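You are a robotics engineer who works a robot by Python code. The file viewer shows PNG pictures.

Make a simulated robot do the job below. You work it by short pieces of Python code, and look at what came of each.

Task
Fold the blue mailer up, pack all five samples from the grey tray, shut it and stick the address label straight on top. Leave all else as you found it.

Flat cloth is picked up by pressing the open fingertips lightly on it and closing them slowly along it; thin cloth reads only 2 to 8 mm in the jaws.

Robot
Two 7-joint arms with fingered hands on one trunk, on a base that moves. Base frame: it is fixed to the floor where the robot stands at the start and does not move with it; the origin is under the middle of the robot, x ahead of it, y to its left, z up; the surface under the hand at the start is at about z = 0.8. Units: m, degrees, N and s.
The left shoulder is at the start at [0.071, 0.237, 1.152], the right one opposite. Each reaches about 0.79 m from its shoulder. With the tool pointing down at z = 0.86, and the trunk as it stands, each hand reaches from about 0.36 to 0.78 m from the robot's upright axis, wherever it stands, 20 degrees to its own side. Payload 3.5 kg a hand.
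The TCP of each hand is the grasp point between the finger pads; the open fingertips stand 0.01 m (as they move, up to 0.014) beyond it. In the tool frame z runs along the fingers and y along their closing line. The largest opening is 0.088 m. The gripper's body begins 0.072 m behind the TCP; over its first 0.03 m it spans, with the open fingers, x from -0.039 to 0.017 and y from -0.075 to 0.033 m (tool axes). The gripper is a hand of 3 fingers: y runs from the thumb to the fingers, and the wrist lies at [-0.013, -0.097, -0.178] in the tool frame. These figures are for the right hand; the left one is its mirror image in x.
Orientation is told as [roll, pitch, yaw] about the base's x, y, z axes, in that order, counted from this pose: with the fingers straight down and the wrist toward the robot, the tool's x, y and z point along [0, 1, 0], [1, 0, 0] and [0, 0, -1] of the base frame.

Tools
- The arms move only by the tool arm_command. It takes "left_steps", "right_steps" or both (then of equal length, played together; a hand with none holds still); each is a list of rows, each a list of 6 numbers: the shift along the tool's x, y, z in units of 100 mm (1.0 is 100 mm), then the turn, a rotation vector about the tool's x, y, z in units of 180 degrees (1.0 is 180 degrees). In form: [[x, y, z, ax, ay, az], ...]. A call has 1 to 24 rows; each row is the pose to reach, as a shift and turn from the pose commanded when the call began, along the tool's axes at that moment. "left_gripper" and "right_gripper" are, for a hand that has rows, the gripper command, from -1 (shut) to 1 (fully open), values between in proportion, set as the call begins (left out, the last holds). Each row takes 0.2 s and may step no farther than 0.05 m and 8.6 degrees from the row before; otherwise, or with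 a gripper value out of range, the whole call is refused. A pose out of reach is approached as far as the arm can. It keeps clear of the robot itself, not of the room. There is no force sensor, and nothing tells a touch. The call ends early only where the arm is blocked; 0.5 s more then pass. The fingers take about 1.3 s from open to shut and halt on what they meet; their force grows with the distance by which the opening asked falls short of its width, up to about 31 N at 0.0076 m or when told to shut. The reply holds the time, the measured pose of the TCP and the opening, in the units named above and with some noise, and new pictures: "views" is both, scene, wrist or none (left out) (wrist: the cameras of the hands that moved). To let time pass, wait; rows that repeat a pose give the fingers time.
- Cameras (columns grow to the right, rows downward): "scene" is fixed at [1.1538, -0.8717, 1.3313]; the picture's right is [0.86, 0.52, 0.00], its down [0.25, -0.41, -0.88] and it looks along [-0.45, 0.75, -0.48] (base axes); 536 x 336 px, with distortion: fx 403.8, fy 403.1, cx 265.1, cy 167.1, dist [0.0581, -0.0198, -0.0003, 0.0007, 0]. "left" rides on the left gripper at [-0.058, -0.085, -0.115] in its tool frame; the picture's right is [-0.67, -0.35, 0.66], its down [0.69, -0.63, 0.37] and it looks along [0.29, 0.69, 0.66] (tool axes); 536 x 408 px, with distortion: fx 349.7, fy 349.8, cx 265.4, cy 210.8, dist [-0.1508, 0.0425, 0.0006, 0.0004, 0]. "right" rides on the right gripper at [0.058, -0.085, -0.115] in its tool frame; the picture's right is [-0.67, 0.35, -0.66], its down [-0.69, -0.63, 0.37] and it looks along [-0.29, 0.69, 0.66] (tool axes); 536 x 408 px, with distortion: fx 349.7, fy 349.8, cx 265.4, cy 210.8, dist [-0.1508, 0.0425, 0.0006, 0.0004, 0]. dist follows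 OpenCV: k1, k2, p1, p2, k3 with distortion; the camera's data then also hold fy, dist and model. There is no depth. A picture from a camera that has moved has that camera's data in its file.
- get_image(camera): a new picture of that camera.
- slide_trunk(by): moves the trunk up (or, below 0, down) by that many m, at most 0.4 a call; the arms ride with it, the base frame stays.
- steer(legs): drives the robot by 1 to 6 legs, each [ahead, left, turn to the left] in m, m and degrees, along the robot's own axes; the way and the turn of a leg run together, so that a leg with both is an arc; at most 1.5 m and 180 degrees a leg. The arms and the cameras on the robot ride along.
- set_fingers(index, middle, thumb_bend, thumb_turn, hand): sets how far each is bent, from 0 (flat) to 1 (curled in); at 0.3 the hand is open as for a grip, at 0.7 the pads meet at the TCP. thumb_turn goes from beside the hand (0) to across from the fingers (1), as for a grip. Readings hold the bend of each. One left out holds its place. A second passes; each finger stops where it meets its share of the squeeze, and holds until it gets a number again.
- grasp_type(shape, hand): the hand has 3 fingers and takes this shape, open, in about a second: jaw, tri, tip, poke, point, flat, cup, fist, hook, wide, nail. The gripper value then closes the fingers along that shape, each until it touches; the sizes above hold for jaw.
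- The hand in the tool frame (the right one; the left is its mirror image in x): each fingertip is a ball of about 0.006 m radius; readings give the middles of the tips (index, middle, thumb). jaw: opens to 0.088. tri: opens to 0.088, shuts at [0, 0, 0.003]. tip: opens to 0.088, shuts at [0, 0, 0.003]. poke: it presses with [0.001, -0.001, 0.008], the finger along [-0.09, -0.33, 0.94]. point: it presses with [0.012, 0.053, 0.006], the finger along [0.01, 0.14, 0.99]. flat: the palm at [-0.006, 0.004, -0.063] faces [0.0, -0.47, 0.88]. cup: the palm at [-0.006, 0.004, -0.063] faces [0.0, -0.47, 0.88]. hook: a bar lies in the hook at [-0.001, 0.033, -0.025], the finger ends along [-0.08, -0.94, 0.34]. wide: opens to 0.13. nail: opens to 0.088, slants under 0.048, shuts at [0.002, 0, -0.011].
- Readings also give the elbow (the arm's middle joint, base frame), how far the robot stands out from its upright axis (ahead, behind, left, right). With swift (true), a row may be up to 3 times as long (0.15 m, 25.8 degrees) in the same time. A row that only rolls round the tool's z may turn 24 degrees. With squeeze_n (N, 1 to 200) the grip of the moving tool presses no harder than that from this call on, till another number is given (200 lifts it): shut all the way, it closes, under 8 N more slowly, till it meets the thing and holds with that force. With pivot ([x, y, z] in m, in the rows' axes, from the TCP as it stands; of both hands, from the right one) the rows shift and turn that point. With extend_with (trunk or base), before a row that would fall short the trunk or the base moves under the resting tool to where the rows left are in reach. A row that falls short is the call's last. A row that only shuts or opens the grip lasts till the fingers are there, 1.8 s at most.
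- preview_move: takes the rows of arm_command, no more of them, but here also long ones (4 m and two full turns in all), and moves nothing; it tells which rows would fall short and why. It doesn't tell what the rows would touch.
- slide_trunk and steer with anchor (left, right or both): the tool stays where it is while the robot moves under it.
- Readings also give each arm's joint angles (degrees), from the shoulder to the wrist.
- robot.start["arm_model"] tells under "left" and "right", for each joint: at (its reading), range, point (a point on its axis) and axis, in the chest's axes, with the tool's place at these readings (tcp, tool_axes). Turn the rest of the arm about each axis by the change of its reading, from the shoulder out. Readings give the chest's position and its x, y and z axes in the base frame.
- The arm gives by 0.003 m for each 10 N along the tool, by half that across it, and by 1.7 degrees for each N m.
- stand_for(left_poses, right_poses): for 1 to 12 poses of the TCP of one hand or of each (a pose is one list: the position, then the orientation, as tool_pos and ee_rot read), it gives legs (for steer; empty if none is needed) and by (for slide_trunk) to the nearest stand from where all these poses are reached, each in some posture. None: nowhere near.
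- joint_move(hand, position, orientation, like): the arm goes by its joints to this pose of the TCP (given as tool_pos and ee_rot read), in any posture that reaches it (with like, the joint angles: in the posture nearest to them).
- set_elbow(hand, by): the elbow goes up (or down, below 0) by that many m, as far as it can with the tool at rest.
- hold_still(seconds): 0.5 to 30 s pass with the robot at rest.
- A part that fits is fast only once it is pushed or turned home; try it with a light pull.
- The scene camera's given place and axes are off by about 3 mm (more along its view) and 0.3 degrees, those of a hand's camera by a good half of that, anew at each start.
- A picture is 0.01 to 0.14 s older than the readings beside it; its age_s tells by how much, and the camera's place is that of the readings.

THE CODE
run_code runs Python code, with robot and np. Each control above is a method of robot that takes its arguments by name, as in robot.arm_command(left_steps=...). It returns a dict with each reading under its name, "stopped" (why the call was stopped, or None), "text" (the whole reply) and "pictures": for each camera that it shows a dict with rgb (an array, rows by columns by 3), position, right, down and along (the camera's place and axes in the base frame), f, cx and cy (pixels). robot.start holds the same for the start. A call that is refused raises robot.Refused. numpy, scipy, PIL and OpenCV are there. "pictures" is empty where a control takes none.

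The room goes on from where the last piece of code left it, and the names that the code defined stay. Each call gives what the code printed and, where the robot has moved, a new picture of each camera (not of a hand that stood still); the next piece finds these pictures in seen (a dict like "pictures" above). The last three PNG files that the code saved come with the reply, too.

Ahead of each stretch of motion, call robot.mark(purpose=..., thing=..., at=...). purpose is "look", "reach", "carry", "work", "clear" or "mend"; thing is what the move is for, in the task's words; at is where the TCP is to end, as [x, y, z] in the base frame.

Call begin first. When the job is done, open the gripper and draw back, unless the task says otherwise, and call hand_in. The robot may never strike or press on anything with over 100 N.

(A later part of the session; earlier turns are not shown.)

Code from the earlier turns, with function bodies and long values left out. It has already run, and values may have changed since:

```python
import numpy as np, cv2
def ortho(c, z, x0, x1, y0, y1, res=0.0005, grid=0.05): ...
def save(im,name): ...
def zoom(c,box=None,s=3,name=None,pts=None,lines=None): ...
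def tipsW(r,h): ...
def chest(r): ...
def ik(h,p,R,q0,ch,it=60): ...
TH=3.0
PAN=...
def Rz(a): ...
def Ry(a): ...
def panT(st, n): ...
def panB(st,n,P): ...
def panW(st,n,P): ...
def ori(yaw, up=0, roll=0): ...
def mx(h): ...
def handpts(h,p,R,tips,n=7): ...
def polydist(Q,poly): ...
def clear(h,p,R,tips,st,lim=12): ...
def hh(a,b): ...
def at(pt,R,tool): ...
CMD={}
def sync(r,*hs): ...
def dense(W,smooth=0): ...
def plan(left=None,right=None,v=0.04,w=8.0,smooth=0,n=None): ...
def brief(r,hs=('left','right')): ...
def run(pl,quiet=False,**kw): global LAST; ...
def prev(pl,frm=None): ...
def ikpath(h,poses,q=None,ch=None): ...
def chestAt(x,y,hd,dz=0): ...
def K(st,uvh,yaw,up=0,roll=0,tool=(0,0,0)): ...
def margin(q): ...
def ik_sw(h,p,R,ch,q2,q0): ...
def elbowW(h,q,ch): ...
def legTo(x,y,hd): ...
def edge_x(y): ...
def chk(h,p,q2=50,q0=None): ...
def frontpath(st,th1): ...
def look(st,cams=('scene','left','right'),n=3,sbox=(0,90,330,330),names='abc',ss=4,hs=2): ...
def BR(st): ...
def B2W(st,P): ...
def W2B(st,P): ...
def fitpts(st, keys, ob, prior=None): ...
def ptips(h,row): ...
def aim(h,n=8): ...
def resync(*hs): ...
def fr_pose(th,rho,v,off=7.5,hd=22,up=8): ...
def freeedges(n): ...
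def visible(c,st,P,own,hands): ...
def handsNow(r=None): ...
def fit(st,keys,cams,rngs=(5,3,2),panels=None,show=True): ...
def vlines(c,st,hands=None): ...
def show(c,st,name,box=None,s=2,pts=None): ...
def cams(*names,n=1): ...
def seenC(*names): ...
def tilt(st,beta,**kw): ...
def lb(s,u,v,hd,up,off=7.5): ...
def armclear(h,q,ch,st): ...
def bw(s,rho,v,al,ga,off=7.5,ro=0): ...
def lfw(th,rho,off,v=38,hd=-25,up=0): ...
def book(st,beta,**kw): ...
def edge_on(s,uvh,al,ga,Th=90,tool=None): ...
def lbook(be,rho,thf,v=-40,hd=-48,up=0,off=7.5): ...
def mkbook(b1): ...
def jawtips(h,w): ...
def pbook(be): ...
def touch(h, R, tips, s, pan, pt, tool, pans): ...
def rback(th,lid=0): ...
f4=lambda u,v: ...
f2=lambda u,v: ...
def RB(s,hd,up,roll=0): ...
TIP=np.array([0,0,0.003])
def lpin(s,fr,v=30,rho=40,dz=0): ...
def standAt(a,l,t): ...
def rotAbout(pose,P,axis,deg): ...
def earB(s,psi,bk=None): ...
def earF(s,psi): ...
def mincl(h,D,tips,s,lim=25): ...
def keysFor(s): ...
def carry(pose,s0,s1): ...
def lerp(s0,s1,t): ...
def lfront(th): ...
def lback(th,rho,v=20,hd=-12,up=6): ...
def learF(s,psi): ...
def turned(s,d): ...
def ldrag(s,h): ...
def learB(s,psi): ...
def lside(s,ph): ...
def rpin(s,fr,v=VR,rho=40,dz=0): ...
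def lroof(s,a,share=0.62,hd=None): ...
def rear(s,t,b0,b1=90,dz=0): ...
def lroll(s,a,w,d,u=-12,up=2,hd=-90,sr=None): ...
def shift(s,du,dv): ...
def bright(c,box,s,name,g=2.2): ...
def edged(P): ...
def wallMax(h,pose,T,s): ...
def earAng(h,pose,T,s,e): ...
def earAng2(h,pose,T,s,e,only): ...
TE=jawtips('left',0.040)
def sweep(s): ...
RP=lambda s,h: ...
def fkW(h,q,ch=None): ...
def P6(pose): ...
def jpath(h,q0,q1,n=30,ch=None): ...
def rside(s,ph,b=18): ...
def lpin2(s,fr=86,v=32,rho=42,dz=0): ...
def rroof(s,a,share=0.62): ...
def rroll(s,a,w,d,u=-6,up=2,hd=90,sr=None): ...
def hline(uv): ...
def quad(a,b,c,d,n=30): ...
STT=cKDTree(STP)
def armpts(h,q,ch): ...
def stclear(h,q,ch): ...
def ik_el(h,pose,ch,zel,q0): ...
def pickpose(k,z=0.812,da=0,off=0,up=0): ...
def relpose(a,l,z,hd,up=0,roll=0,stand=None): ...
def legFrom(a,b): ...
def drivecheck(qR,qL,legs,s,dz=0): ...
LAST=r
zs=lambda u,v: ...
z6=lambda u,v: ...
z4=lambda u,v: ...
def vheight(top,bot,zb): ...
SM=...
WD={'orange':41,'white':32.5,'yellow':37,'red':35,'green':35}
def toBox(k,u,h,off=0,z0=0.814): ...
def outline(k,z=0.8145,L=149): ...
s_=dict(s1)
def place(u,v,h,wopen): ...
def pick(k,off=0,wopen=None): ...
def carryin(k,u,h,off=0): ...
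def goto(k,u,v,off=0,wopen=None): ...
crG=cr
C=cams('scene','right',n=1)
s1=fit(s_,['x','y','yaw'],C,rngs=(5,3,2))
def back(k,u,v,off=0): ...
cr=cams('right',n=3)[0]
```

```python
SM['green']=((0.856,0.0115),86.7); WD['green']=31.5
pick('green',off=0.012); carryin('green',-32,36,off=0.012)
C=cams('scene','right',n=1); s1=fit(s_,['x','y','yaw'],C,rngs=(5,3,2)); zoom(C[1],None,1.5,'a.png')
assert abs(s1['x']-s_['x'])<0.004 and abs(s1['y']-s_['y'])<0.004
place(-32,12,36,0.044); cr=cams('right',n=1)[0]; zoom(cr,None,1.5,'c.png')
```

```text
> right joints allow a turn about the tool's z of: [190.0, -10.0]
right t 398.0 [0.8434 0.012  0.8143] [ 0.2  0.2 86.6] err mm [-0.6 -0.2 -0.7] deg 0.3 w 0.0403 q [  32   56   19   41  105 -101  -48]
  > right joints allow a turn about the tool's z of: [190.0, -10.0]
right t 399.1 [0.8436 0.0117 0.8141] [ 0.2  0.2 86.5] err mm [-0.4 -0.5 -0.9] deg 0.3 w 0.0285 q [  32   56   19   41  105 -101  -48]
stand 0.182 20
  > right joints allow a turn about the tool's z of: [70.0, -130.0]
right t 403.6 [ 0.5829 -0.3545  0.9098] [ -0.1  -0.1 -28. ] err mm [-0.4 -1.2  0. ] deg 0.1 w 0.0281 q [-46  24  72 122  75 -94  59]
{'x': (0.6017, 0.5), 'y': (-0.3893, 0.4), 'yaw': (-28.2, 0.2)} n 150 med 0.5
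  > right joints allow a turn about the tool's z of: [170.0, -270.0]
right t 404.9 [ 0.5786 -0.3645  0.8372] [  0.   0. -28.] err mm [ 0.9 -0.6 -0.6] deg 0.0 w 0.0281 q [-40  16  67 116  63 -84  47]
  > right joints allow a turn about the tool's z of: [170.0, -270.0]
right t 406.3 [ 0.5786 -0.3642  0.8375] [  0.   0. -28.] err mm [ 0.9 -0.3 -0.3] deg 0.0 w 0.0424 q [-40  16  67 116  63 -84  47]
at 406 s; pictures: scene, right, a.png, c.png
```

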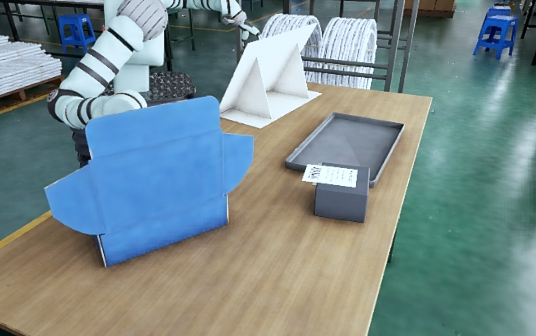

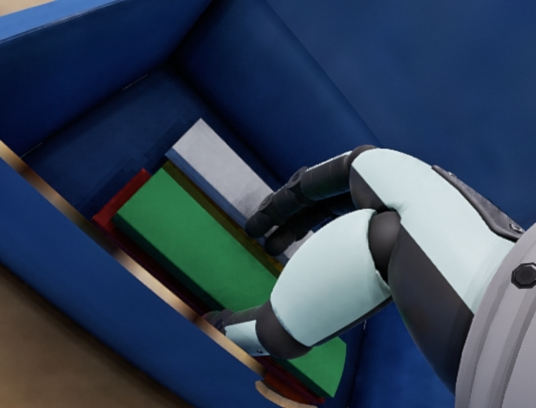

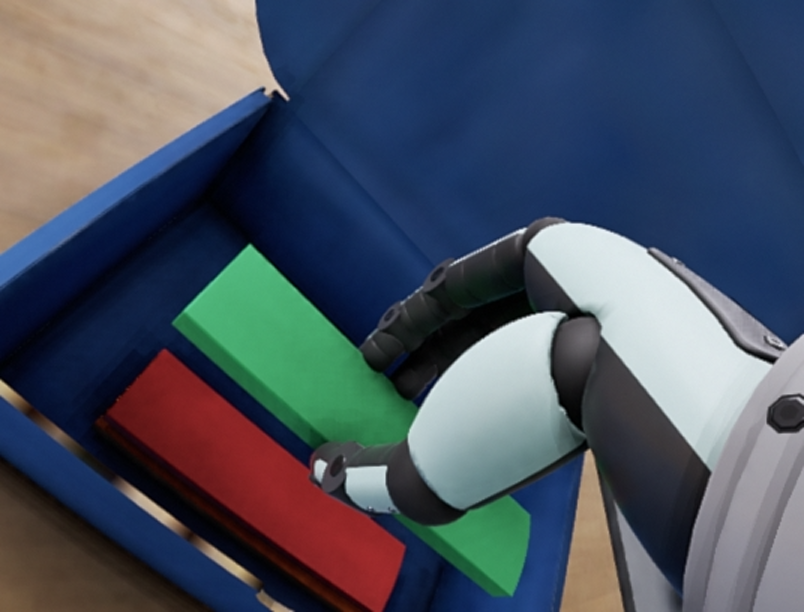

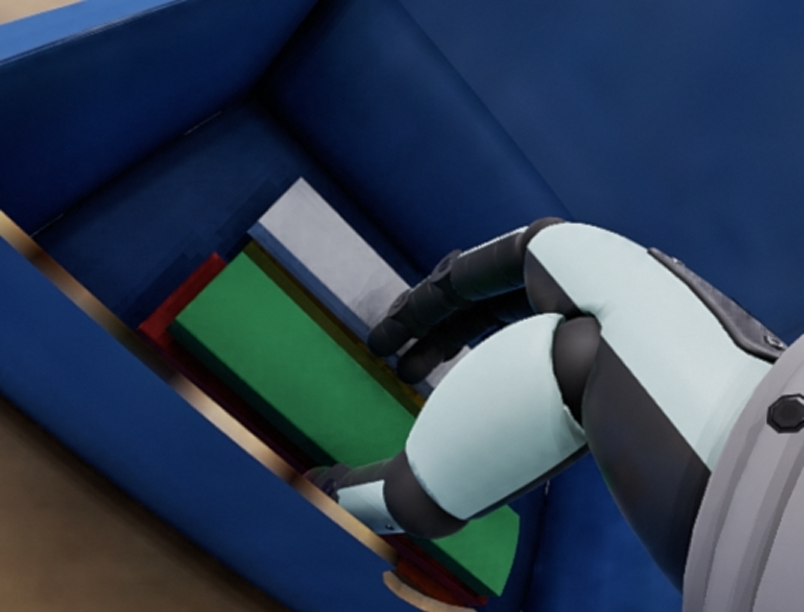

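```python
s_=dict(s1,lid=0,tuck=0,dustL=0,dustR=0,front=88,back=85,outL=90,outR=90,strL=88,inL=92,strR=88,inR=92,eFL=90,eFR=90,eBL=90,eBR=90,pitch=0,roll=0,z=0)
SG={'right':-1,'left':1}; DN={'right':'dustR','left':'dustL'}
def alpha(s): return s['back']+s['lid']-90
def RT(h,s,hd,tilt,up=0): return BR(s)@Ry(-tilt)@ori(-SG[h]*hd,up,0)
def pd(h,pose,T,s,pan,only):
    P,rad,nm=handpts(h,*pose,T); Q=W2B(s,P); Rp,t=panT(s,pan); F=(Q-t)@Rp
    d=np.hypot(polydist(F[:,:2],PAN[pan][3]),np.maximum(np.abs(F[:,2])-TH/2,0))-rad*1000
    m=np.array([only(n) for n in nm]); i=np.where(m)[0][d[m].argmin()]; return float(d[i]),nm[i],F[i]
isT=lambda n:n in('t1','t2'); isF=lambda n:n[0] in 'im' and len(n)==2; notT=lambda n:not isT(n)
def thumbOn(h,s,R,T,l,x):
    Rp,tp=panT(s,DN[h]); n=BR(s)@Rp[:,2]; p,_=at(panW(s,DN[h],(155+l,SG[h]*(114+x),-40)),R,T[2])
    for i in range(25):
        d=pd(h,(p,R),T,s,DN[h],isT)[0]
        if d<0.1: break
        p=p+n*d/1000
    return p,R
def couple(h,s,psi,w,l,x,tilt,up):
    s=dict(s,**{DN[h]:psi}); T=jawtips(h,w)
    for hd in np.arange(135,10,-1.):
        pose=thumbOn(h,s,RT(h,s,hd,alpha(s)+tilt,up),T,l,x)
        if min(pd(h,pose,T,s,k,notT)[0] for k in('lid','tuck',DN[h]))<0.2: break
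    return pose,s,hd
for tilt,up in((22,0),(30,0),(26,12)):
  print('tilt',tilt,'up',up)
  for psi in(0,20,40,60,70):
    pose,s,hd=couple('right',s_,psi,0.05,116,55,tilt,up); T=jawtips('right',0.05)
    a=pd('right',pose,T,s,'dustR',isT); print(psi,hd,'thumb',a[1],a[2].round(),{k:(round(v[0],1),v[1],v[2].round().tolist()) for k in('lid','tuck','dustR') for v in[pd('right',pose,T,s,k,notT)]})
```

```text
tilt 22 up 0
0 122.0 thumb t2 [ 290. -168.   -6.] {'lid': (-0.7, 'm3', [261.0, -111.0, 7.0]), 'tuck': (17.1, 'palm2', [342.0, -126.0, 25.0]), 'dustR': (0.2, 'm3', [261.0, -111.0, 7.0])}
20 101.0 thumb t2 [ 290. -171.   -5.] {'lid': (-0.2, 'm3', [270.0, -107.0, 7.0]), 'tuck': (16.6, 'm1', [303.0, -90.0, 24.0]), 'dustR': (2.5, 'm3', [270.0, -110.0, 9.0])}
40 81.0 thumb t2 [ 284. -172.   -8.] {'lid': (-0.4, 'm3', [278.0, -104.0, 7.0]), 'tuck': (8.1, 'm2', [305.0, -89.0, 16.0]), 'dustR': (4.4, 'm3', [278.0, -111.0, 12.0])}
60 64.0 thumb t2 [ 284. -173.   -8.] {'lid': (-0.5, 'm2', [297.0, -90.0, 8.0]), 'tuck': (3.1, 'm2', [309.0, -87.0, 11.0]), 'dustR': (8.7, 'm3', [284.0, -114.0, 16.0])}
70 58.0 thumb t2 [ 284. -174.   -8.] {'lid': (0.0, 'm2', [300.0, -86.0, 9.0]), 'tuck': (2.7, 'm2', [308.0, -84.0, 11.0]), 'dustR': (13.2, 'm3', [286.0, -117.0, 21.0])}
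tilt 30 up 0
0 129.0 thumb t2 [ 288. -169.   -7.] {'lid': (0.1, 'm3', [255.0, -114.0, 8.0]), 'tuck': (26.9, 'palm2', [332.0, -128.0, 36.0]), 'dustR': (0.1, 'm3', [255.0, -114.0, 8.0])}
20 105.0 thumb t2 [ 288. -172.   -7.] {'lid': (-0.1, 'm3', [267.0, -109.0, 7.0]), 'tuck': (24.0, 'm1', [297.0, -92.0, 30.0]), 'dustR': (1.4, 'm3', [267.0, -112.0, 9.0])}
40 81.0 thumb t2 [ 289. -175.   -5.] {'lid': (-0.6, 'm3', [280.0, -106.0, 7.0]), 'tuck': (10.8, 'm2', [303.0, -91.0, 17.0]), 'dustR': (3.5, 'm3', [280.0, -112.0, 11.0])}
60 61.0 thumb t2 [ 283. -175.   -8.] {'lid': (0.0, 'm3', [290.0, -103.0, 8.0]), 'tuck': (2.7, 'm2', [307.0, -92.0, 10.0]), 'dustR': (6.1, 'm3', [290.0, -115.0, 14.0])}
70 53.0 thumb t2 [ 283. -175.   -8.] {'lid': (-0.0, 'm2', [307.0, -91.0, 8.0]), 'tuck': (0.9, 'm2', [307.0, -91.0, 8.0]), 'dustR': (8.7, 'm3', [294.0, -117.0, 16.0])}
tilt 26 up 12
0 116.0 thumb t2 [ 284. -171.   -8.] {'lid': (0.2, 'm3', [274.0, -110.0, 8.0]), 'tuck': (18.6, 'm2', [301.0, -101.0, 25.0]), 'dustR': (1.5, 'm3', [274.0, -110.0, 8.0])}
20 95.0 thumb t2 [ 283. -173.   -8.] {'lid': (0.1, 'm3', [284.0, -109.0, 8.0]), 'tuck': (11.0, 'm2', [304.0, -100.0, 18.0]), 'dustR': (1.9, 'm3', [284.0, -111.0, 9.0])}
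40 74.0 thumb t2 [ 283. -175.   -8.] {'lid': (0.2, 'm3', [294.0, -108.0, 8.0]), 'tuck': (3.8, 'm2', [308.0, -100.0, 12.0]), 'dustR': (2.2, 'm3', [294.0, -114.0, 10.0])}
60 53.0 thumb t2 [ 283. -176.   -8.] {'lid': (0.1, 'm3', [302.0, -108.0, 8.0]), 'tuck': (0.7, 'm2', [317.0, -101.0, 9.0]), 'dustR': (1.5, 'm3', [302.0, -118.0, 9.0])}
70 43.0 thumb t2 [ 283. -177.   -8.] {'lid': (0.2, 'm3', [305.0, -108.0, 8.0]), 'tuck': (-0.3, 'm2', [321.0, -102.0, 8.0]), 'dustR': (2.0, 'm3', [305.0, -119.0, 9.0])}
at 406 s; pictures: none, as the robot has not moved
```

```python
WC=0.050
def coupleSeq(h,s):
    out=[]
    for psi in(0,12,25,40,52,62):
        pose,s1,hd=couple(h,s,psi,WC,114,53,20,4); out.append((pose,s1,hd))
    for psi,hd in((72,68),(84,78),(95,87)):
        s1=dict(s,**{DN[h]:psi}); out.append((thumbOn(h,s1,RT(h,s1,hd,alpha(s)+20,3),jawtips(h,WC),114,51),s1,hd))
    return out
def lidstate(s,a,**kw):
    bk=float(np.interp(a,(-5,1,3),(85,90.5,90.5))); return dict(s,back=bk,lid=a+90-bk,**kw)
def pinchD(h,s,a,rel,psi=94,l=114,x=50):
    s=lidstate(s,a,**{DN[h]:psi}); return at(panW(s,DN[h],(155+l,SG[h]*(114+x),0)),RT(h,s,90,a+rel,2),TIP)
TILT=[(-5,20),(3,23),(12,27),(22,32),(32,37),(42,42)]
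CS={h:coupleSeq(h,s_) for h in SG}
def pre(h,s,back=0.07):
    pose,_,hd=CS[h][0]; R=RT(h,s,hd+14,alpha(s)+20,4); p=pose[0]; return [(p-R[:,2]*back,R),(p,R)]
def onTuck(s,a,tau,xt,w,v=25,up=None,lf=None):
    s=lidstate(s,a,tuck=tau,dustL=91,dustR=91); T=jawtips('right',w); th=panW(s,'tuck',(311+xt,v,-7.5))
    if up is None:
        for up in np.arange(60,-40,-0.5):
            pose=at(th,RB(s,0,up),T[2])
            if pd('right',pose,T,s,'lid',isF)[0]<0.2: break
    return at(th,RB(s,0,up),T[2]),s,up,T
E1=[onTuck(s_,42,t,50,0.06,up=u) for t,u in((0,-14),(20,-12),(40,-9),(55,-6))]+[onTuck(s_,42,68,50,0.06)]
E3=[onTuck(s_,a,t,x,0.06) for a,t,x in((46,80,50),(51,92,49),(56,103,48),(62,111,47),(70,110,42))]
for pose,s,up,T in E1+E3: print(round(alpha(s)),s['tuck'],'up',up,'tip',panB(s,'tuck',(381,0,0)).round()[[0,2]],'fing',pd('right',pose,T,s,'lid',isF)[2].round(),clear('right',*pose,T,s,12))
sA=lidstate(s_,42,dustL=94,dustR=91,tuck=68); print('left in pinch',clear('left',*pinchD('left',s_,42,42),jawtips('left',0.003),sA,25))
print('start pinch',clear('left',*pinchD('left',s_,-5,20),jawtips('left',0.003),dict(s_,dustL=94),25))
print(hh(('left',*pinchD('left',s_,42,42),jawtips('left',0.003)),('right',*E1[-1][0],E1[-1][3])))
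for stand in((0.10,-0.22,-22),(0.06,-0.16,-28),(0.10,-0.28,-15)):
  chs=chestAt(*stand); print(stand)
  for h in SG:
    W=pre(h,s_)+[c[0] for c in CS[h]]+[pinchD(h,s_,a,rel) for a,rel in TILT]
    for zel in(1.02,1.1):
        q0,e=ik_el(h,W[0],chs,zel,[50,50,-30,100,90,-100,10]); D=dense(W)[::8]+[W[-1]]; Q=ikpath(h,D,q=q0,ch=chs); QQ=np.array([q for q,_ in Q])
        print('  ',h,q0.round().astype(int),round(e,3),'->',QQ[-1].round().astype(int),'elb',fkW(h,QQ[-1],chs)[2][3].round(2),'err',round(max(e for _,e in Q),4),'margin',round(min(margin(q) for q in QQ)),'min|q6|',np.abs(QQ[:,5]).min().round(),'stand',round(min(stclear(h,q,chs) for q in QQ[::3]),2))
```

```text
42 0 up -14 tip [-73. 244.] fing [300.  30. -48.] {'tuck': (-0.8, 't2')}
42 20 up -12 tip [-88. 225.] fing [301.  16. -33.] {'tuck': (-0.8, 't2')}
42 40 up -9 tip [-95. 202.] fing [297.  16. -20.] {'tuck': (-0.8, 't2')}
42 55 up -6 tip [-96. 183.] fing [292.  30. -12.] {'lid': (4.7, 'i3'), 'tuck': (-0.8, 't2')}
42 68 up -3.5 tip [-92. 168.] fing [285.  30.  -8.] {'lid': (0.1, 'i3'), 'tuck': (-0.8, 't2')}
46 80 up 5.5 tip [-91. 143.] fing [280.  30.  -8.] {'lid': (0.1, 'i3'), 'tuck': (-0.8, 't2')}
51 92 up 12.0 tip [-85. 118.] fing [271.  16.  -7.] {'lid': (-0.0, 'm3'), 'tuck': (-0.8, 't2')}
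56 103 up 16.0 tip [-76.  98.] fing [261.  30.  -7.] {'lid': (-0.0, 'i3'), 'tuck': (-0.8, 't2')}
62 111 up 20.0 tip [-68.  80.] fing [252.  16.  -8.] {'lid': (0.2, 'm3'), 'tuck': (-0.8, 't2')}
70 110 up 22.5 tip [-68.  59.] fing [250.  30.  -7.] {'front': (4.5, 't2'), 'lid': (-0.2, 'i3'), 'tuck': (-0.8, 't2')}
left in pinch {'tuck': (16.5, 'palm2'), 'dustL': (-0.3, 'i3')}
start pinch {'dustL': (-0.4, 'i3')}
(54, 'm1', 't2')
(0.1, -0.22, -22)
   right [  84   22   -9   49  142 -162  -23] 0.0 -> [  7  16 -25 127  20 -38 -72] elb [ 0.06 -0.53  0.85] err 0.0002 margin 2 min|q6| 38.0 stand 0.6
   right [  84   22   -9   49  142 -162  -23] 0.0 -> [  7  16 -25 127  20 -38 -72] elb [ 0.06 -0.53  0.85] err 0.0002 margin 2 min|q6| 38.0 stand 0.6
   left [ 102   26  -51   11  158 -146  -71] 0.009 -> [   7    7    3  120   81  -62 -117] elb [0.28 0.01 0.84] err 0.015 margin 6 min|q6| 62.0 stand 0.1
   left [ 102   26  -51   11  158 -146  -71] 0.009 -> [   7    7    3  120   81  -62 -117] elb [0.28 0.01 0.84] err 0.015 margin 6 min|q6| 62.0 stand 0.1
(0.06, -0.16, -28)
   right [ 104   20  -59   11  152 -125  -76] 0.038 -> [  15    0  -10  112   52  -47 -107] elb [ 0.06 -0.42  0.85] err 0.0488 margin 2 min|q6| 47.0 stand 0.53
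   right [ 104   20  -59   11  152 -125  -76] 0.038 -> [  15    0  -10  112   52  -47 -107] elb [ 0.06 -0.42  0.85] err 0.0488 margin 2 min|q6| 47.0 stand 0.53
   left [ 101   29  -53   11  151 -135  -77] 0.037 -> [ 106  -21  145  114   61 -144 -155] elb [ 0.36 -0.26  1.13] err 0.0473 margin 2 min|q6| 116.0 stand 0.19
   left [ 101   29  -53   11  151 -135  -78] 0.037 -> [ 106  -21  145  114   61 -144 -155] elb [ 0.36 -0.26  1.13] err 0.0473 margin 2 min|q6| 116.0 stand 0.19
(0.1, -0.28, -15)
   right [  75   27  -10   69  148 -162   -7] 0.0 -> [  7  20 -35 131  -8 -44 -43] elb [ 0.09 -0.61  0.85] err 0.0002 margin 2 min|q6| 44.0 stand 0.6
   right [  77   34  -21   69  143 -142  -22] 0.0 -> [ 11  25 -39 132 -12 -47 -32] elb [ 0.1  -0.64  0.86] err 0.0001 margin 8 min|q6| 47.0 stand 0.6
   left [ 103   24  -52   11  161 -149  -73] 0.015 -> [  11    1   10  117   92  -78 -119] elb [ 0.26 -0.06  0.84] err 0.0211 margin 6 min|q6| 78.0 stand 0.13
   left [ 103   24  -52   11  161 -149  -73] 0.015 -> [  11    1   10  117   92  -78 -119] elb [ 0.26 -0.06  0.84] err 0.0211 margin 6 min|q6| 78.0 stand 0.13
at 406 s; pictures: none, as the robot has not moved
```

```python
def simarm(h,W,chs,zel,q00=[60,40,-30,80,110,-110,0],step=10):
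    q0,e=ik_el(h,W[0],chs,zel,q00); D=dense(W)[::step]+[W[-1]]; Q=ikpath(h,D,q=q0,ch=chs); QQ=np.array([q for q,_ in Q])
    return QQ,max(e for _,e in Q)
import time; t0=time.time()
for stand,dz in(((0.115,-0.30,-20),0.12),((0.115,-0.30,-30),0.12),((0.11,-0.25,-25),0.12),((0.115,-0.30,-24),0.2),((0.12,-0.35,-22),0.16)):
  chs=chestAt(*stand,dz); print(stand,dz,'col',min(-edged(np.array([stand[0],stand[1],0])+Rz(stand[2])@[0.186,b,0]) for b in(-0.1,0.1)).round())
  for h in SG:
    W=pre(h,s_,0.05)+[c[0] for c in CS[h]]+[pinchD(h,s_,a,rel) for a,rel in TILT]
    QQ,e=simarm(h,W,chs,1.05+dz*0.7)
    print('  ',h,QQ[0].round().astype(int),'->',QQ[-1].round().astype(int),'elb',fkW(h,QQ[-1],chs)[2][3].round(2),'err',round(e,4),'margin',round(min(margin(q) for q in QQ)),'min|q6|',np.abs(QQ[:,5]).min().round(),'minq4',QQ[:,3].min().round())
print(time.time()-t0)
```

```text
(0.115, -0.3, -20) 0.12 col 31.0
   right [  65   20  -20   68  118 -130  -41] -> [ -3   8 -36 109 -24 -12 -55] elb [ 0.04 -0.56  0.96] err 0.0001 margin 24 min|q6| 12.0 minq4 62.0
   left [  72   24   -6   41  130 -162  -57] -> [   1   -7   22  104  103  -83 -145] elb [ 0.23 -0.11  0.96] err 0.0002 margin 2 min|q6| 83.0 minq4 28.0
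(0.115, -0.3, -30) 0.12 col 33.0
   right [  74   -6    8   48   92 -145  -50] -> [  4   6 -42 102 -10 -12 -68] elb [ 0.04 -0.55  0.96] err 0.0001 margin 15 min|q6| 12.0 minq4 38.0
   left [  57   41   -9   62  148 -162  -45] -> [  -4   -9   33  109  108  -87 -145] elb [ 0.23 -0.13  0.97] err 0.0002 margin 2 min|q6| 87.0 minq4 55.0
(0.11, -0.25, -25) 0.12 col 31.0
   right [  71    3    9   51  102 -153  -45] -> [  2  10 -32 106  21 -11 -96] elb [ 0.03 -0.52  0.96] err 0.0002 margin 11 min|q6| 11.0 minq4 43.0
   left [  72   23    1   41  124 -162  -55] -> [  -1   -6   17  105   99  -72 -148] elb [ 0.23 -0.07  0.96] err 0.0002 margin 2 min|q6| 72.0 minq4 28.0
(0.115, -0.3, -24) 0.2 col 31.0
   right [  62    7  -14   54   98 -124  -59] -> [ -1   3 -34  88 -13   7 -80] elb [ 0.04 -0.53  1.04] err 0.0001 margin 23 min|q6| 2.0 minq4 43.0
   left [  63   17   17   43  103 -162  -68] -> [   5  -13   37   89  107  -93 -159] elb [ 0.25 -0.15  1.05] err 0.0002 margin 2 min|q6| 85.0 minq4 22.0
(0.12, -0.35, -22) 0.16 col 31.0
   right [  64   15  -29   67  110 -117  -47] -> [ -6  -2 -37  97 -72  -2 -23] elb [ 0.04 -0.55  1.01] err 0.0002 margin 21 min|q6| 2.0 minq4 59.0
   left [  60   32   -7   52  137 -162  -57] -> [   2   -9   36   97  112  -98 -148] elb [ 0.24 -0.17  1.  ] err 0.0002 margin 2 min|q6| 96.0 minq4 42.0
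5.223108768463135
at 406 s; pictures: none, as the robot has not moved
```

```python
def coupleSeq(h,s,up=10):
    out=[]
    for psi in(0,12,25,40,52,62):
        pose,s1,hd=couple(h,s,psi,WC,114,53,17,up); out.append((pose,s1,hd))
    for psi,hd,u_ in((72,66,up-2),(84,76,up-4),(95,86,3)):
        s1=dict(s,**{DN[h]:psi}); out.append((thumbOn(h,s1,RT(h,s1,hd,alpha(s)+19,u_),jawtips(h,WC),114,51),s1,hd))
    return out
CS={h:coupleSeq(h,s_) for h in SG}
for pose,s,hd in CS['right']:
    T=jawtips('right',WC); a=pd('right',pose,T,s,'dustR',isT); print(s['dustR'],hd,'thumb',a[2].round(),{k:(round(v[0],1),v[1],v[2].round().tolist()) for k in('lid','tuck','dustR') for v in[pd('right',pose,T,s,k,notT)]})
def pre(h,s,back=0.05):
    pose,_,hd=CS[h][0]; R=RT(h,s,hd+12,alpha(s)+17,10); p=pose[0]; return [(p-R[:,2]*back,R),(p,R)]
Wb={h:pre(h,s_)+[c[0] for c in CS[h]]+[pinchD(h,s_,a,rel) for a,rel in TILT] for h in SG}
for dist,dz in((0.42,0.08),(0.46,0.08),(0.42,0.16),(0.38,0.1)):
  q_=np.array([s_['x'],s_['y'],0])-Rz(s_['yaw'])@[dist,0,0]; chs=chestAt(q_[0],q_[1],s_['yaw'],dz); print(dist,dz)
  for zel in(1.02,1.15):
    QQ,e=simarm('left',Wb['left'],chs,zel+dz*0.7)
    print('  ',QQ[0].round().astype(int),'->',QQ[-1].round().astype(int),'elb',fkW('left',QQ[-1],chs)[2][3][2].round(2),'err',round(e,4),'margin',round(min(margin(q) for q in QQ)),'min|q6|',np.abs(QQ[:,5]).min().round(),'q4',QQ[:,3].min().round(),QQ[:,3].max().round())
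```

```text
0 116.0 thumb [ 289. -169.   -7.] {'lid': (0.1, 'm3', [274.0, -107.0, 8.0]), 'tuck': (12.8, 'palm2', [347.0, -127.0, 19.0]), 'dustR': (3.0, 'm3', [274.0, -107.0, 8.0])}
12 104.0 thumb [ 289. -171.   -6.] {'lid': (-0.5, 'm3', [278.0, -106.0, 7.0]), 'tuck': (10.5, 'm2', [306.0, -96.0, 18.0]), 'dustR': (3.3, 'm3', [278.0, -108.0, 8.0])}
25 92.0 thumb [ 282. -170.   -8.] {'lid': (0.0, 'm3', [281.0, -105.0, 8.0]), 'tuck': (7.7, 'm2', [307.0, -95.0, 16.0]), 'dustR': (4.3, 'm3', [281.0, -109.0, 11.0])}
40 78.0 thumb [ 282. -171.   -8.] {'lid': (-0.3, 'm3', [286.0, -104.0, 7.0]), 'tuck': (3.8, 'm2', [308.0, -94.0, 12.0]), 'dustR': (5.2, 'm3', [286.0, -111.0, 12.0])}
52 68.0 thumb [ 282. -172.   -8.] {'lid': (0.0, 'm2', [303.0, -93.0, 9.0]), 'tuck': (2.1, 'm2', [307.0, -93.0, 10.0]), 'dustR': (7.2, 'm3', [289.0, -112.0, 15.0])}
62 61.0 thumb [ 282. -172.   -8.] {'lid': (0.0, 'm2', [305.0, -91.0, 9.0]), 'tuck': (1.3, 'm2', [309.0, -90.0, 10.0]), 'dustR': (10.2, 'm3', [291.0, -114.0, 18.0])}
72 66 thumb [ 282. -171.   -8.] {'lid': (8.7, 'm2', [302.0, -77.0, 17.0]), 'tuck': (10.5, 'm2', [306.0, -77.0, 18.0]), 'dustR': (24.1, 'm3', [288.0, -121.0, 32.0])}
84 76 thumb [ 282. -171.   -8.] {'lid': (21.8, 'm3', [283.0, -70.0, 29.0]), 'tuck': (25.9, 'm2', [300.0, -60.0, 33.0]), 'dustR': (39.5, 'm3', [283.0, -139.0, 47.0])}
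95 86 thumb [ 282. -171.   -8.] {'lid': (32.5, 'm3', [276.0, -56.0, 40.0]), 'tuck': (39.8, 'm2', [297.0, -44.0, 46.0]), 'dustR': (46.7, 'i3', [272.0, -172.0, 54.0])}
0.42 0.08
   [  59   26   -9   78  155 -162  -13] -> [ -19   12  -18  127   73  -30 -140] elb 0.95 err 0.0002 margin 2 min|q6| 30.0 q4 75.0 138.0
   [  77   53  -59   79  154 -101  -61] -> [ -3  43 -41 128 -46 -15  -9] elb 0.99 err 0.0002 margin 5 min|q6| 15.0 q4 76.0 139.0
0.46 0.08
   [  66   24   -7   63  148 -162  -22] -> [ -12    8  -14  122   73  -35 -136] elb 0.93 err 0.0002 margin 2 min|q6| 35.0 q4 60.0 131.0
   [  80   46  -59   64  156 -109  -64] -> [  2  40 -37 123 -27 -13 -26] elb 0.98 err 0.0002 margin 8 min|q6| 13.0 q4 60.0 132.0
0.42 0.16
   [  52   25  -12   75  135 -144  -37] -> [   3   43  -52  111   71   23 -145] elb 1.07 err 0.0002 margin 18 min|q6| 18.0 q4 69.0 126.0
   [ 74  51 -68  76 150 -91 -74] -> [-16  16 -22 110 -79  20 -13] elb 1.03 err 0.0002 margin 14 min|q6| 13.0 q4 70.0 128.0
0.38 0.1
   [  52   34  -16   90  146 -141  -26] -> [ -20   29  -30  127   69   -6 -143] elb 1.0 err 0.0002 margin 3 min|q6| 6.0 q4 87.0 141.0
   [ 73  59 -60  91 150 -93 -62] -> [ -18   32  -33  127   34   -3 -108] elb 1.0 err 0.0002 margin 3 min|q6| 3.0 q4 88.0 141.0
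at 406 s; pictures: none, as the robot has not moved
```

```python
def pinchD(h,s,a,rel,psi=94,l=114,x=50,up=8):
    s=lidstate(s,a,**{DN[h]:psi}); return at(panW(s,DN[h],(155+l,SG[h]*(114+x),0)),RT(h,s,90,a+rel,up),TIP)
TL={'left':[(-5,19),(3,22),(12,27),(22,32),(32,37),(42,42)],'right':[(-5,19),(3,19),(12,20),(22,20),(32,20),(42,20)]}
Wb={h:pre(h,s_,0.022)+[c[0] for c in CS[h]]+[pinchD(h,s_,a,rel) for a,rel in TL[h]] for h in SG}
res_=[]
for y in(-0.14,-0.19,-0.24):
 for hd in(-18,-26,-34):
  for dz in(0.06,0.14):
    x=0.2
    while min(-edged(np.array([x,y,0])+Rz(hd)@[0.186,b,0]) for b in(-0.1,0.1))<28: x-=0.002
    chs=chestAt(x,y,hd,dz); o={}
    for h in SG:
        best=None
        for zel in(1.08,1.2):
            QQ,e=simarm(h,Wb[h],chs,zel+dz*0.6,step=16); sc=min(min(margin(q) for q in QQ),np.abs(QQ[:,5]).min(),QQ[:,3].min()-15)-e*5000
            if best is None or sc>best[0]: best=(round(sc),zel,QQ[0].round().astype(int).tolist(),QQ[-1].round().astype(int).tolist())
        o[h]=best
    res_.append((min(o['left'][0],o['right'][0]),(round(x,3),y,hd,dz),o))
for x in sorted(res_,key=lambda x:-x[0])[:6]: print(x)
```

```text
(-14, (0.11, -0.24, -26, 0.06), {'right': (12, 1.08, [80, 6, 15, 36, 104, -150, -46], [6, -5, -15, 121, 50, -68, -85]), 'left': (-14, 1.2, [87, 28, -22, 12, 135, -146, -71], [2, -3, 18, 114, 100, -80, -132])})
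(-64, (0.11, -0.24, -26, 0.14), {'right': (6, 1.08, [78, 6, 14, 26, 86, -130, -69], [2, -1, -16, 108, 54, -51, -101]), 'left': (-64, 1.2, [81, 26, -24, 11, 125, -132, -86], [1, -1, 16, 98, 106, -74, -151])})
(-68, (0.114, -0.24, -34, 0.06), {'right': (-68, 1.2, [96, 5, -27, 8, 124, -121, -75], [24, 20, -38, 116, 40, -49, -57]), 'left': (1, 1.2, [75, 54, -51, 48, 162, -127, -69], [-11, 25, 5, 119, 108, -43, -143])})
(-106, (0.106, -0.19, -26, 0.06), {'right': (-29, 1.2, [91, 18, -22, 12, 124, -128, -72], [14, 18, -19, 118, 54, -55, -73]), 'left': (-106, 1.2, [92, 22, 2, 5, 103, -137, -79], [7, -11, 17, 111, 91, -81, -133])})
(-120, (0.114, -0.24, -34, 0.14), {'right': (-120, 1.2, [92, 1, -36, 4, 124, -110, -90], [24, 23, -47, 103, 32, -29, -59]), 'left': (1, 1.2, [74, 51, -66, 42, 162, -113, -86], [-8, 6, 15, 103, 112, -64, -156])})
(-158, (0.106, -0.19, -26, 0.14), {'right': (-80, 1.08, [86, 15, -30, 7, 122, -116, -86], [13, 23, -28, 106, 53, -34, -83]), 'left': (-158, 1.2, [87, 20, -10, 4, 103, -123, -95], [6, -11, 19, 96, 97, -77, -152])})
at 406 s; pictures: none, as the robot has not moved
```

```python
def simdrive(legs,dz,Rpose,qR,qL):
    x,y,hd=LAST['robot x, y, heading']; out=[9,9,9,9,99]
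    for leg in legs:
      for i in range(15):
        d=Rz(hd+leg[2]/30)@[leg[0]/15,leg[1]/15,0]; x+=d[0];y+=d[1];hd+=leg[2]/15
        chs=chestAt(x,y,hd,dz); qR,e=ik('right',*Rpose,qR,chs); pl_,Rl_,_=fkW('left',qL,chs); HP,rad,_=handpts('left',pl_,Rl_,TE)
        col=min(-edged(np.array([x,y,0])+Rz(hd)@[0.186,b,0]) for b in(-0.1,0.1))/1000
        out=np.minimum(out,[min(c[0] for c in clear('left',pl_,Rl_,TE,s_,900).values())/1000,stclear('left',qL,chs),(STT.query(HP)[0]-rad).min(),col,margin(qR)-e*1000])
    return out.round(3),qR,chs
Rhov=K(s_,(-80,26,104),2,-8,0,TIP)
qR0=ikpath('right',dense([CMD['right'],K(s_,(-32,12,100),0),Rhov])[::8])[-1][0]
sN=dict(s_,x=0.525,y=-0.372,yaw=-12)
for dz,STAND2 in((0.15,(0.10,-0.30,-12)),(0.12,(0.10,-0.33,-10)),(0.18,(0.10,-0.32,-14))):
    VIA=(-0.01,-0.15,22); cur=LAST['robot x, y, heading']; legs=[legFrom(cur,VIA),legFrom(VIA,STAND2)]
    qR=ik('right',*Rhov,qR0,chestAt(*cur,dz))[0]; qL=np.array(LAST['left_joint angles'])
    o,qR,chs=simdrive(legs,dz,Rhov,qR,qL); print(dz,STAND2,o,qR.round())
    for h,q in(('right',qR),('left',qL)):
        W=[fkW(h,q,chs)[:2]]
        if h=='right': W+=[carry(Rhov,s_,sN),K(sN,(20,-170,230),90,10,0)]
        W+=[carry(p_,s_,sN) for p_ in Wb[h]]; D=dense(W)[::10]+[W[-1]]; Q=ikpath(h,D,q=q,ch=chs); QQ=np.array([q for q,_ in Q])
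        i=int(np.argmin([margin(q) for q in QQ]))
        print('   ',h,'worst',QQ[i].round().astype(int),i,len(QQ),'end',QQ[-1].round().astype(int),'err',round(max(e for _,e in Q),4),'min|q6|',np.abs(QQ[:,5]).min().round(),'q4',QQ[:,3].min().round(),'stand',round(min(stclear(h,q,chs) for q in QQ[::3]),2))
```

```text
0.15 (0.1, -0.3, -12) [ 0.157  0.149  0.04   0.032 11.451] [  33.  -11.  -38.   84.   20. -116.   98.]
    right worst [  33  -11  -38   84   20 -116   98] 0 61 end [ -4  29 -29 120  54 -30 -90] err 0.0001 min|q6| 30.0 q4 66.0 stand 0.41
    left worst [ 56  73 -49 128  77 -78  71] 0 57 end [  0  44 -42 111  28  13 -95] err 0.0 min|q6| 1.0 q4 67.0 stand 0.07
0.12 (0.1, -0.33, -10) [ 0.147  0.129  0.028  0.032 10.514] [  37.  -12.  -39.   85.   27. -125.  107.]
    right worst [  37  -12  -39   85   27 -125  107] 0 61 end [ -5  27 -30 127  41 -37 -76] err 0.0 min|q6| 37.0 q4 73.0 stand 0.41
    left worst [ 56  73 -49 128  77 -78  71] 0 57 end [   6   56  -49  117   55   19 -117] err 0.0001 min|q6| 6.0 q4 68.0 stand 0.07
0.18 (0.1, -0.32, -14) [0.138 0.18  0.061 0.032 9.686] [  36.  -13.  -42.   73.   18. -108.  100.]
    right worst [  36  -13  -42   73   18 -108  100] 0 61 end [  4  34 -42 113  34 -19 -73] err 0.0001 min|q6| 19.0 q4 60.0 stand 0.41
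    left worst [ 56  73 -49 128  77 -78  71] 0 57 end [   0   48  -47  105   33   25 -103] err 0.0001 min|q6| 1.0 q4 66.0 stand 0.09
at 406 s; pictures: none, as the robot has not moved
```

```python
robot.mark(purpose='reach',thing='front wall of the mailer',at=[float(x) for x in Rhov[0]])
r=run(plan(right=[K(s_,(-32,12,70),0),K(s_,(-42,15,102),0),Rhov],v=0.04,smooth=8))
cr=cams('right',n=2)[0]; zoom(cr,None,1.5,'a.png')
r=robot.slide_trunk(by=0.15,anchor='right'); LAST=r; print(r['stopped'],r['chest position'],r['chest axes'][0]); brief(r)
STAND2=(0.098,-0.30,-12); VIA=(-0.025,-0.17,22); cur=LAST['robot x, y, heading']; legs=[legFrom(cur,VIA),legFrom(VIA,STAND2)]
dz=r['chest position'][2]-robot.start['chest position'][2]
o,qR,chs=simdrive(legs,dz,Rhov,np.array(r['right_joint angles']),np.array(r['left_joint angles'])); print(legs,dz,o,qR.round())
print((np.array(r['chest position'])-chestAt(*cur,dz)[0]).round(3))
```

```text
> right joints allow a turn about the tool's z of: [70.0, -120.0]
right t 408.2 [ 0.5441 -0.3297  0.9091] [ -0.1   8.  -26.2] err mm [ 0.3 -0.9  0.3] deg 0.1 w 0.0428 q [ -51   23   72  126   85 -102   63]
None [0.0654, 0.055, 1.3003] [0.6753, 0.7373, -0.0184]
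left t 411.0 [0.2515 0.541  1.0886] [ 0.2 -0.2 25.5] err mm [ -0.6  -0.6 148.2] deg 0.1 w 0.0329 q [ 55  68 -54 120  77 -74  66]
right t 411.0 [ 0.5457 -0.3301  0.9087] [ -0.1   8.  -26.2] err mm [ 1.9 -1.3 -0.1] deg 0.1 w 0.0428 q [-38  12  57 113  54 -87  47]
[[-0.23118629571004803, -0.1415751693199662, -25.299999999999997], [0.11285021236669163, -0.14230424135982503, -34.0]] 0.15179999999999993 [ 0.138  0.128  0.03   0.033 12.382] [  34.  -11.  -39.   83.   21. -116.   99.]
[-0.029 -0.032  0.   ]
at 411 s; pictures: scene, right, left, a.png
```

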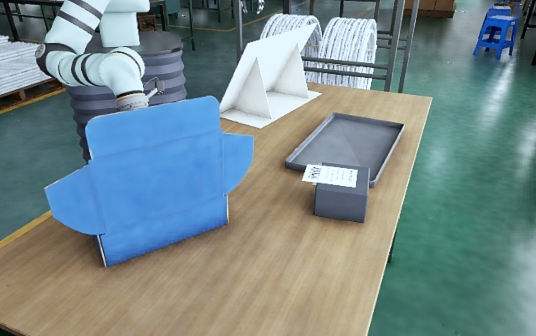

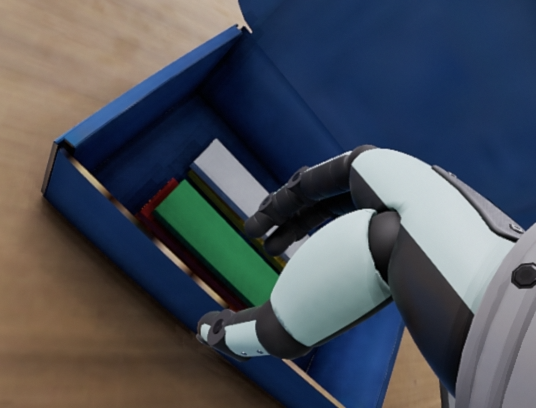

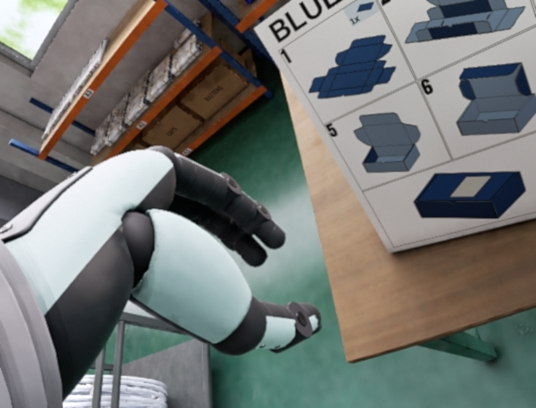

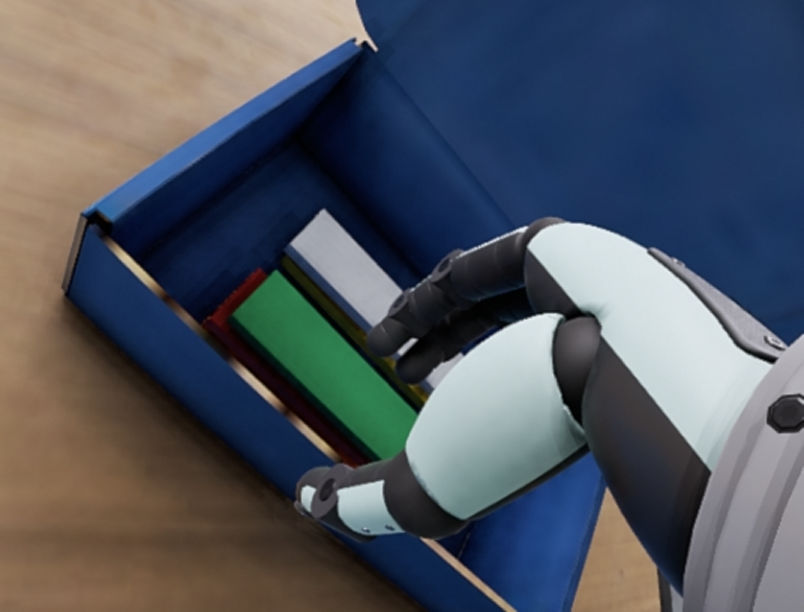

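```python
cl=cams('left',n=4)[0]; zoom(cl,(300,0,536,240),4,'a.png')
x_,y_,hd_=LAST['robot x, y, heading']; cp,cR=chest(LAST); CH_REL=(Rz(-hd_)@(cp-[x_,y_,0]),Rz(-hd_)@cR); print(CH_REL[0])
def chestAt2(x,y,hd,dz=0): return np.array([x,y,0])+Rz(hd)@CH_REL[0],Rz(hd)@CH_REL[1]
chestAt0=chestAt; chestAt=chestAt2
for STAND2,sN in(((0.10,-0.30,-12),dict(s_,x=0.51,y=-0.372,yaw=-12)),((0.104,-0.33,-12),dict(s_,x=0.52,y=-0.372,yaw=-14)),((0.104,-0.32,-16),dict(s_,x=0.515,y=-0.372,yaw=-8))):
    VIA=(-0.025,-0.17,22); cur=LAST['robot x, y, heading']; legs=[legFrom(cur,VIA),legFrom(VIA,STAND2)]
    o,qR,chs=simdrive(legs,0,Rhov,np.array(LAST['right_joint angles']),np.array(LAST['left_joint angles'])); print(STAND2,o,qR.round())
    for h,q in(('right',qR),('left',np.array(LAST['left_joint angles']))):
        W=[fkW(h,q,chs)[:2]]
        if h=='right': W+=[carry(Rhov,s_,sN),K(sN,(20,-170,230),90,10,0)]
        W+=[carry(p_,s_,sN) for p_ in Wb[h]]; D=dense(W)[::10]+[W[-1]]; Q=ikpath(h,D,q=q,ch=chs); QQ=np.array([q for q,_ in Q])
        i=int(np.argmin([margin(q) for q in QQ]))
        print('   ',h,'worst',QQ[i].round().astype(int),i,len(QQ),'end',QQ[-1].round().astype(int),'err',round(max(e for _,e in Q),4),'min|q6|',np.abs(QQ[:,5]).min().round(),'q4',QQ[:,3].min().round(),'stand',round(min(stclear(h,q,chs) for q in QQ[::3]),2))
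```

```text
[-0.0278 -0.0007  1.3003]
(0.1, -0.3, -12) [ 0.164  0.164  0.062  0.033 11.999] [  34.  -11.  -37.   73.   22. -108.   97.]
    right worst [  34  -11  -37   73   22 -108   97] 0 62 end [ -5  30 -31 114  57 -29 -91] err 0.0001 min|q6| 29.0 q4 51.0 stand 0.41
    left worst [ 55  68 -54 120  77 -74  66] 0 57 end [   1   44  -48  106   38   15 -101] err 0.0001 min|q6| 2.0 q4 52.0 stand 0.09
(0.104, -0.33, -12) [ 0.141  0.169  0.063  0.033 10.242] [  38.  -13.  -42.   69.   25. -109.  102.]
    right worst [  38  -13  -42   69   25 -109  102] 0 62 end [ -1  30 -40 115  31 -26 -66] err 0.0001 min|q6| 26.0 q4 56.0 stand 0.41
    left worst [ -16   -4    7  103  105  -71 -157] 57 58 end [ -16   -4    7  103  105  -71 -157] err 0.0002 min|q6| 24.0 q4 46.0 stand 0.11
(0.104, -0.32, -16) [0.122 0.164 0.062 0.033 9.612] [  40.  -13.  -45.   66.   27. -106.  101.]
    right worst [  40  -13  -45   66   27 -106  101] 0 62 end [  5  32 -39 110  63 -28 -94] err 0.0001 min|q6| 28.0 q4 29.0 stand 0.41
    left worst [ -1  49 -31 124  45 -29 -54] 48 55 end [-13  39 -34 110  14  12 -83] err 0.0001 min|q6| 2.0 q4 67.0 stand 0.09
at 411 s; pictures: a.png
```

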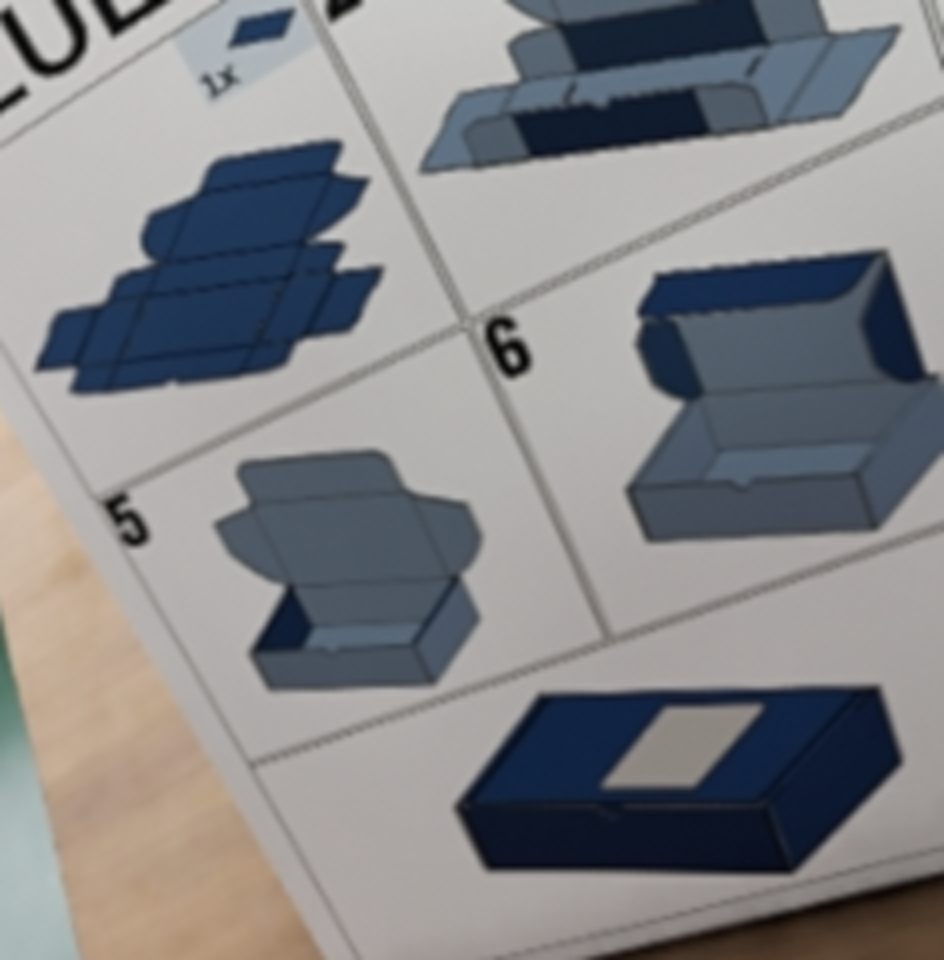

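```python
STAND2=(0.102,-0.33,-12); VIA=(-0.025,-0.18,20); cur=LAST['robot x, y, heading']
robot.mark(purpose='reach',thing='blue mailer',at=[float(x) for x in Rhov[0]])
legs=[legFrom(cur,VIA),legFrom(VIA,STAND2)]
r=robot.steer(legs=legs,anchor='right'); LAST=r; print(r['stopped'],r['robot x, y, heading'],r['time'])
sync(r,'left','right'); brief(r); print(r['right_elbow'],r['left_elbow'],r['chest position'])
C=cams('scene','right','left',n=2)
s1=fit(s_,['x','y','yaw','front','back'],C,rngs=(6,3,2)); show(C[1],s1,'b.png'); print(W2B(s1,CMD['right'][0]))
```

```text
None [0.0478, -0.2445, 6.2] 419.6
  > cut short: leg 2
left t 419.6 [0.4817 0.0009 1.0897] [  0.   -0.1 -15.9] err mm [0. 0. 0.] deg 0.0 w 0.0329 q [ 55  68 -54 120  77 -74  66]
right t 419.6 [ 0.5441 -0.3274  0.9094] [ -0.2   7.9 -26.4] err mm [0. 0. 0.] deg 0.0 w 0.0428 q [  23   -8   -7   88   10 -108   78]
[0.213, -0.4119, 1.0342] [0.2052, 0.2566, 1.2692] [0.0232, -0.2407, 1.3001]
{'x': (0.6012, 0.6), 'y': (-0.3894, 0.3), 'yaw': (-27.8, 0.1), 'front': (88.2, 0.5), 'back': (85.3, 0.2)} n 193 med 0.34
[-79.4471  28.1618 107.6   ]
at 420 s; pictures: scene, left, b.png
```

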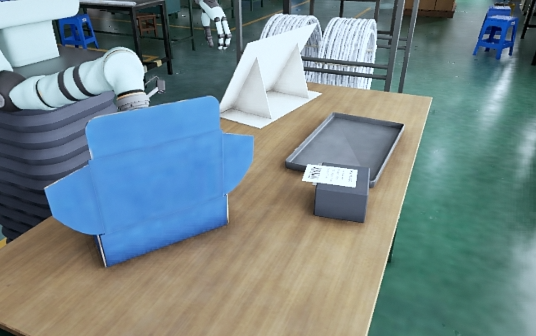

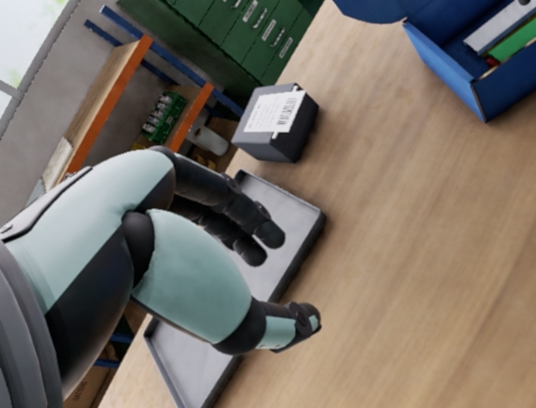

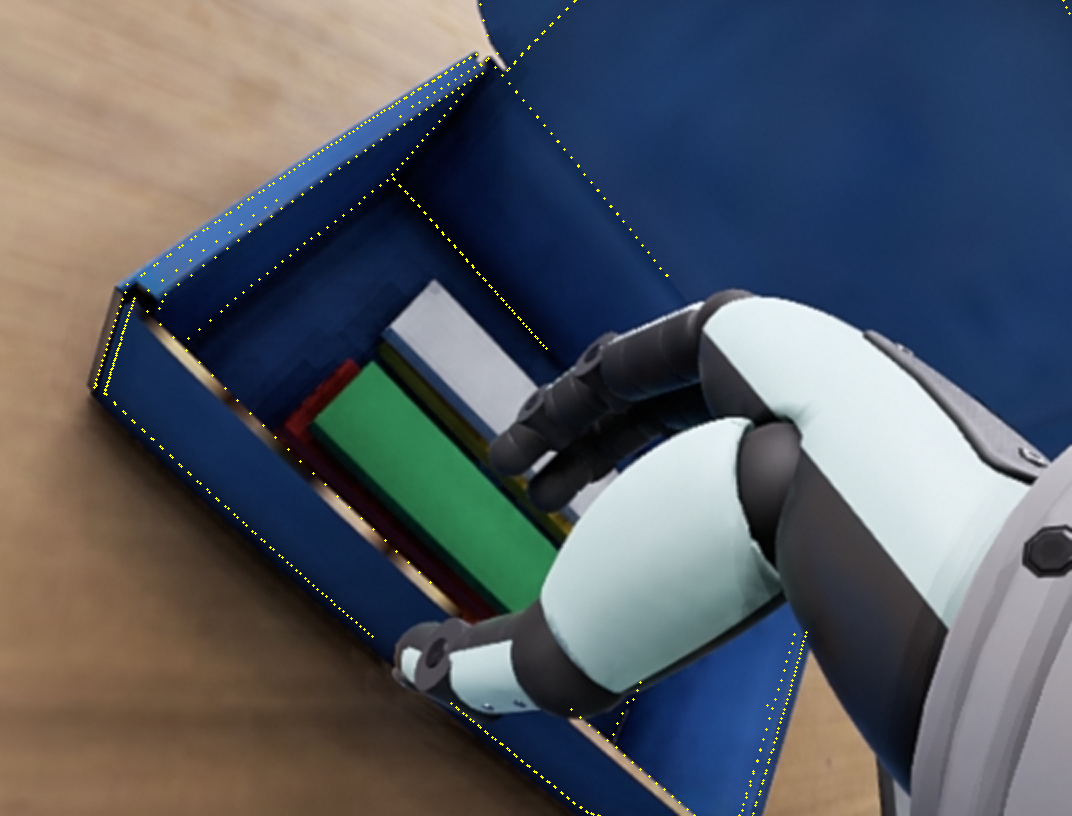

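```python
print(LAST['text']); s_=dict(s1)
zoom(C[2],(215,70,345,190),7,'a.png')
Pg=K(s_,(-80.5,30,54),2,-8,0,TIP)
sP=dict(s_,x=0.52,y=-0.372,yaw=-14); Pe=carry(Pg,s_,sP); Pe=(Pe[0],Rz(12)@Pe[1])
print(prev({'right':[Pg,Pe]}))
for q,e in ikpath('right',dense([CMD['right'],Pg,Pe])[::12]): print(q.round(),elbowW('right',q,chest(LAST)).round(2))
```

```text
time: 419.6
left_tool_pos: [0.4817, 0.0009, 1.0897]
left_ee_rot: [0.0, -0.1, -15.9]
left_grip_width: 0.0329
left_shape: jaw
left_bend: [0.56, 0.56, 0.55, 1.0]
left_fingertips: [[-0.0054, 0.0214, 0.003], [0.0091, 0.0215, 0.0031], [-0.0005, -0.0225, 0.0022]]
left_joint angles: [54.6, 67.8, -54.0, 120.1, 77.1, -74.5, 66.2]
left_elbow: [0.2052, 0.2566, 1.2692]
right_tool_pos: [0.5441, -0.3274, 0.9094]
right_ee_rot: [-0.2, 7.9, -26.4]
right_grip_width: 0.0428
right_shape: jaw
right_bend: [0.5, 0.5, 0.53, 1.0]
right_fingertips: [[0.0067, 0.0281, 0.0035], [-0.0092, 0.0276, 0.0019], [-0.0001, -0.028, 0.0018]]
right_joint angles: [22.6, -7.7, -7.1, 88.1, 9.7, -107.7, 78.1]
right_elbow: [0.213, -0.4119, 1.0342]
trunk travel left (down, up): [-0.376, 0.079]
robot x, y, heading: [0.0478, -0.2445, 6.2]
stands out: [0.537, 0.256, 0.546, 0.304]
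chest position: [0.0232, -0.2407, 1.3001]
chest axes: [[0.9941, 0.1066, -0.0196], [-0.1067, 0.9943, -0.0017], [0.0193, 0.0037, 0.9998]]
cut short: leg 2
every row is in reach
right fingertips at the last pose, as now bent (base frame): [[0.478, -0.32, 0.852], [0.478, -0.335, 0.852], [0.423, -0.326, 0.861]]
[  23.   -7.   -7.   88.   10. -108.   79.] [ 0.21 -0.41  1.03]
[  22.   -6.   -9.   84.    9. -103.   79.] [ 0.21 -0.42  1.03]
[ 22.  -4. -11.  80.   9. -98.  80.] [ 0.21 -0.42  1.03]
[ 18.  -3. -14.  86.  11. -97.  75.] [ 0.19 -0.44  1.02]
[ 13.  -1. -16.  92.  13. -97.  70.] [ 0.17 -0.45  1.01]
[  9.   1. -19.  97.  16. -97.  65.] [ 0.16 -0.46  1.01]
[  6.   3. -21. 102.  18. -96.  60.] [ 0.14 -0.47  1.  ]
at 420 s; pictures: scene, a.png
```

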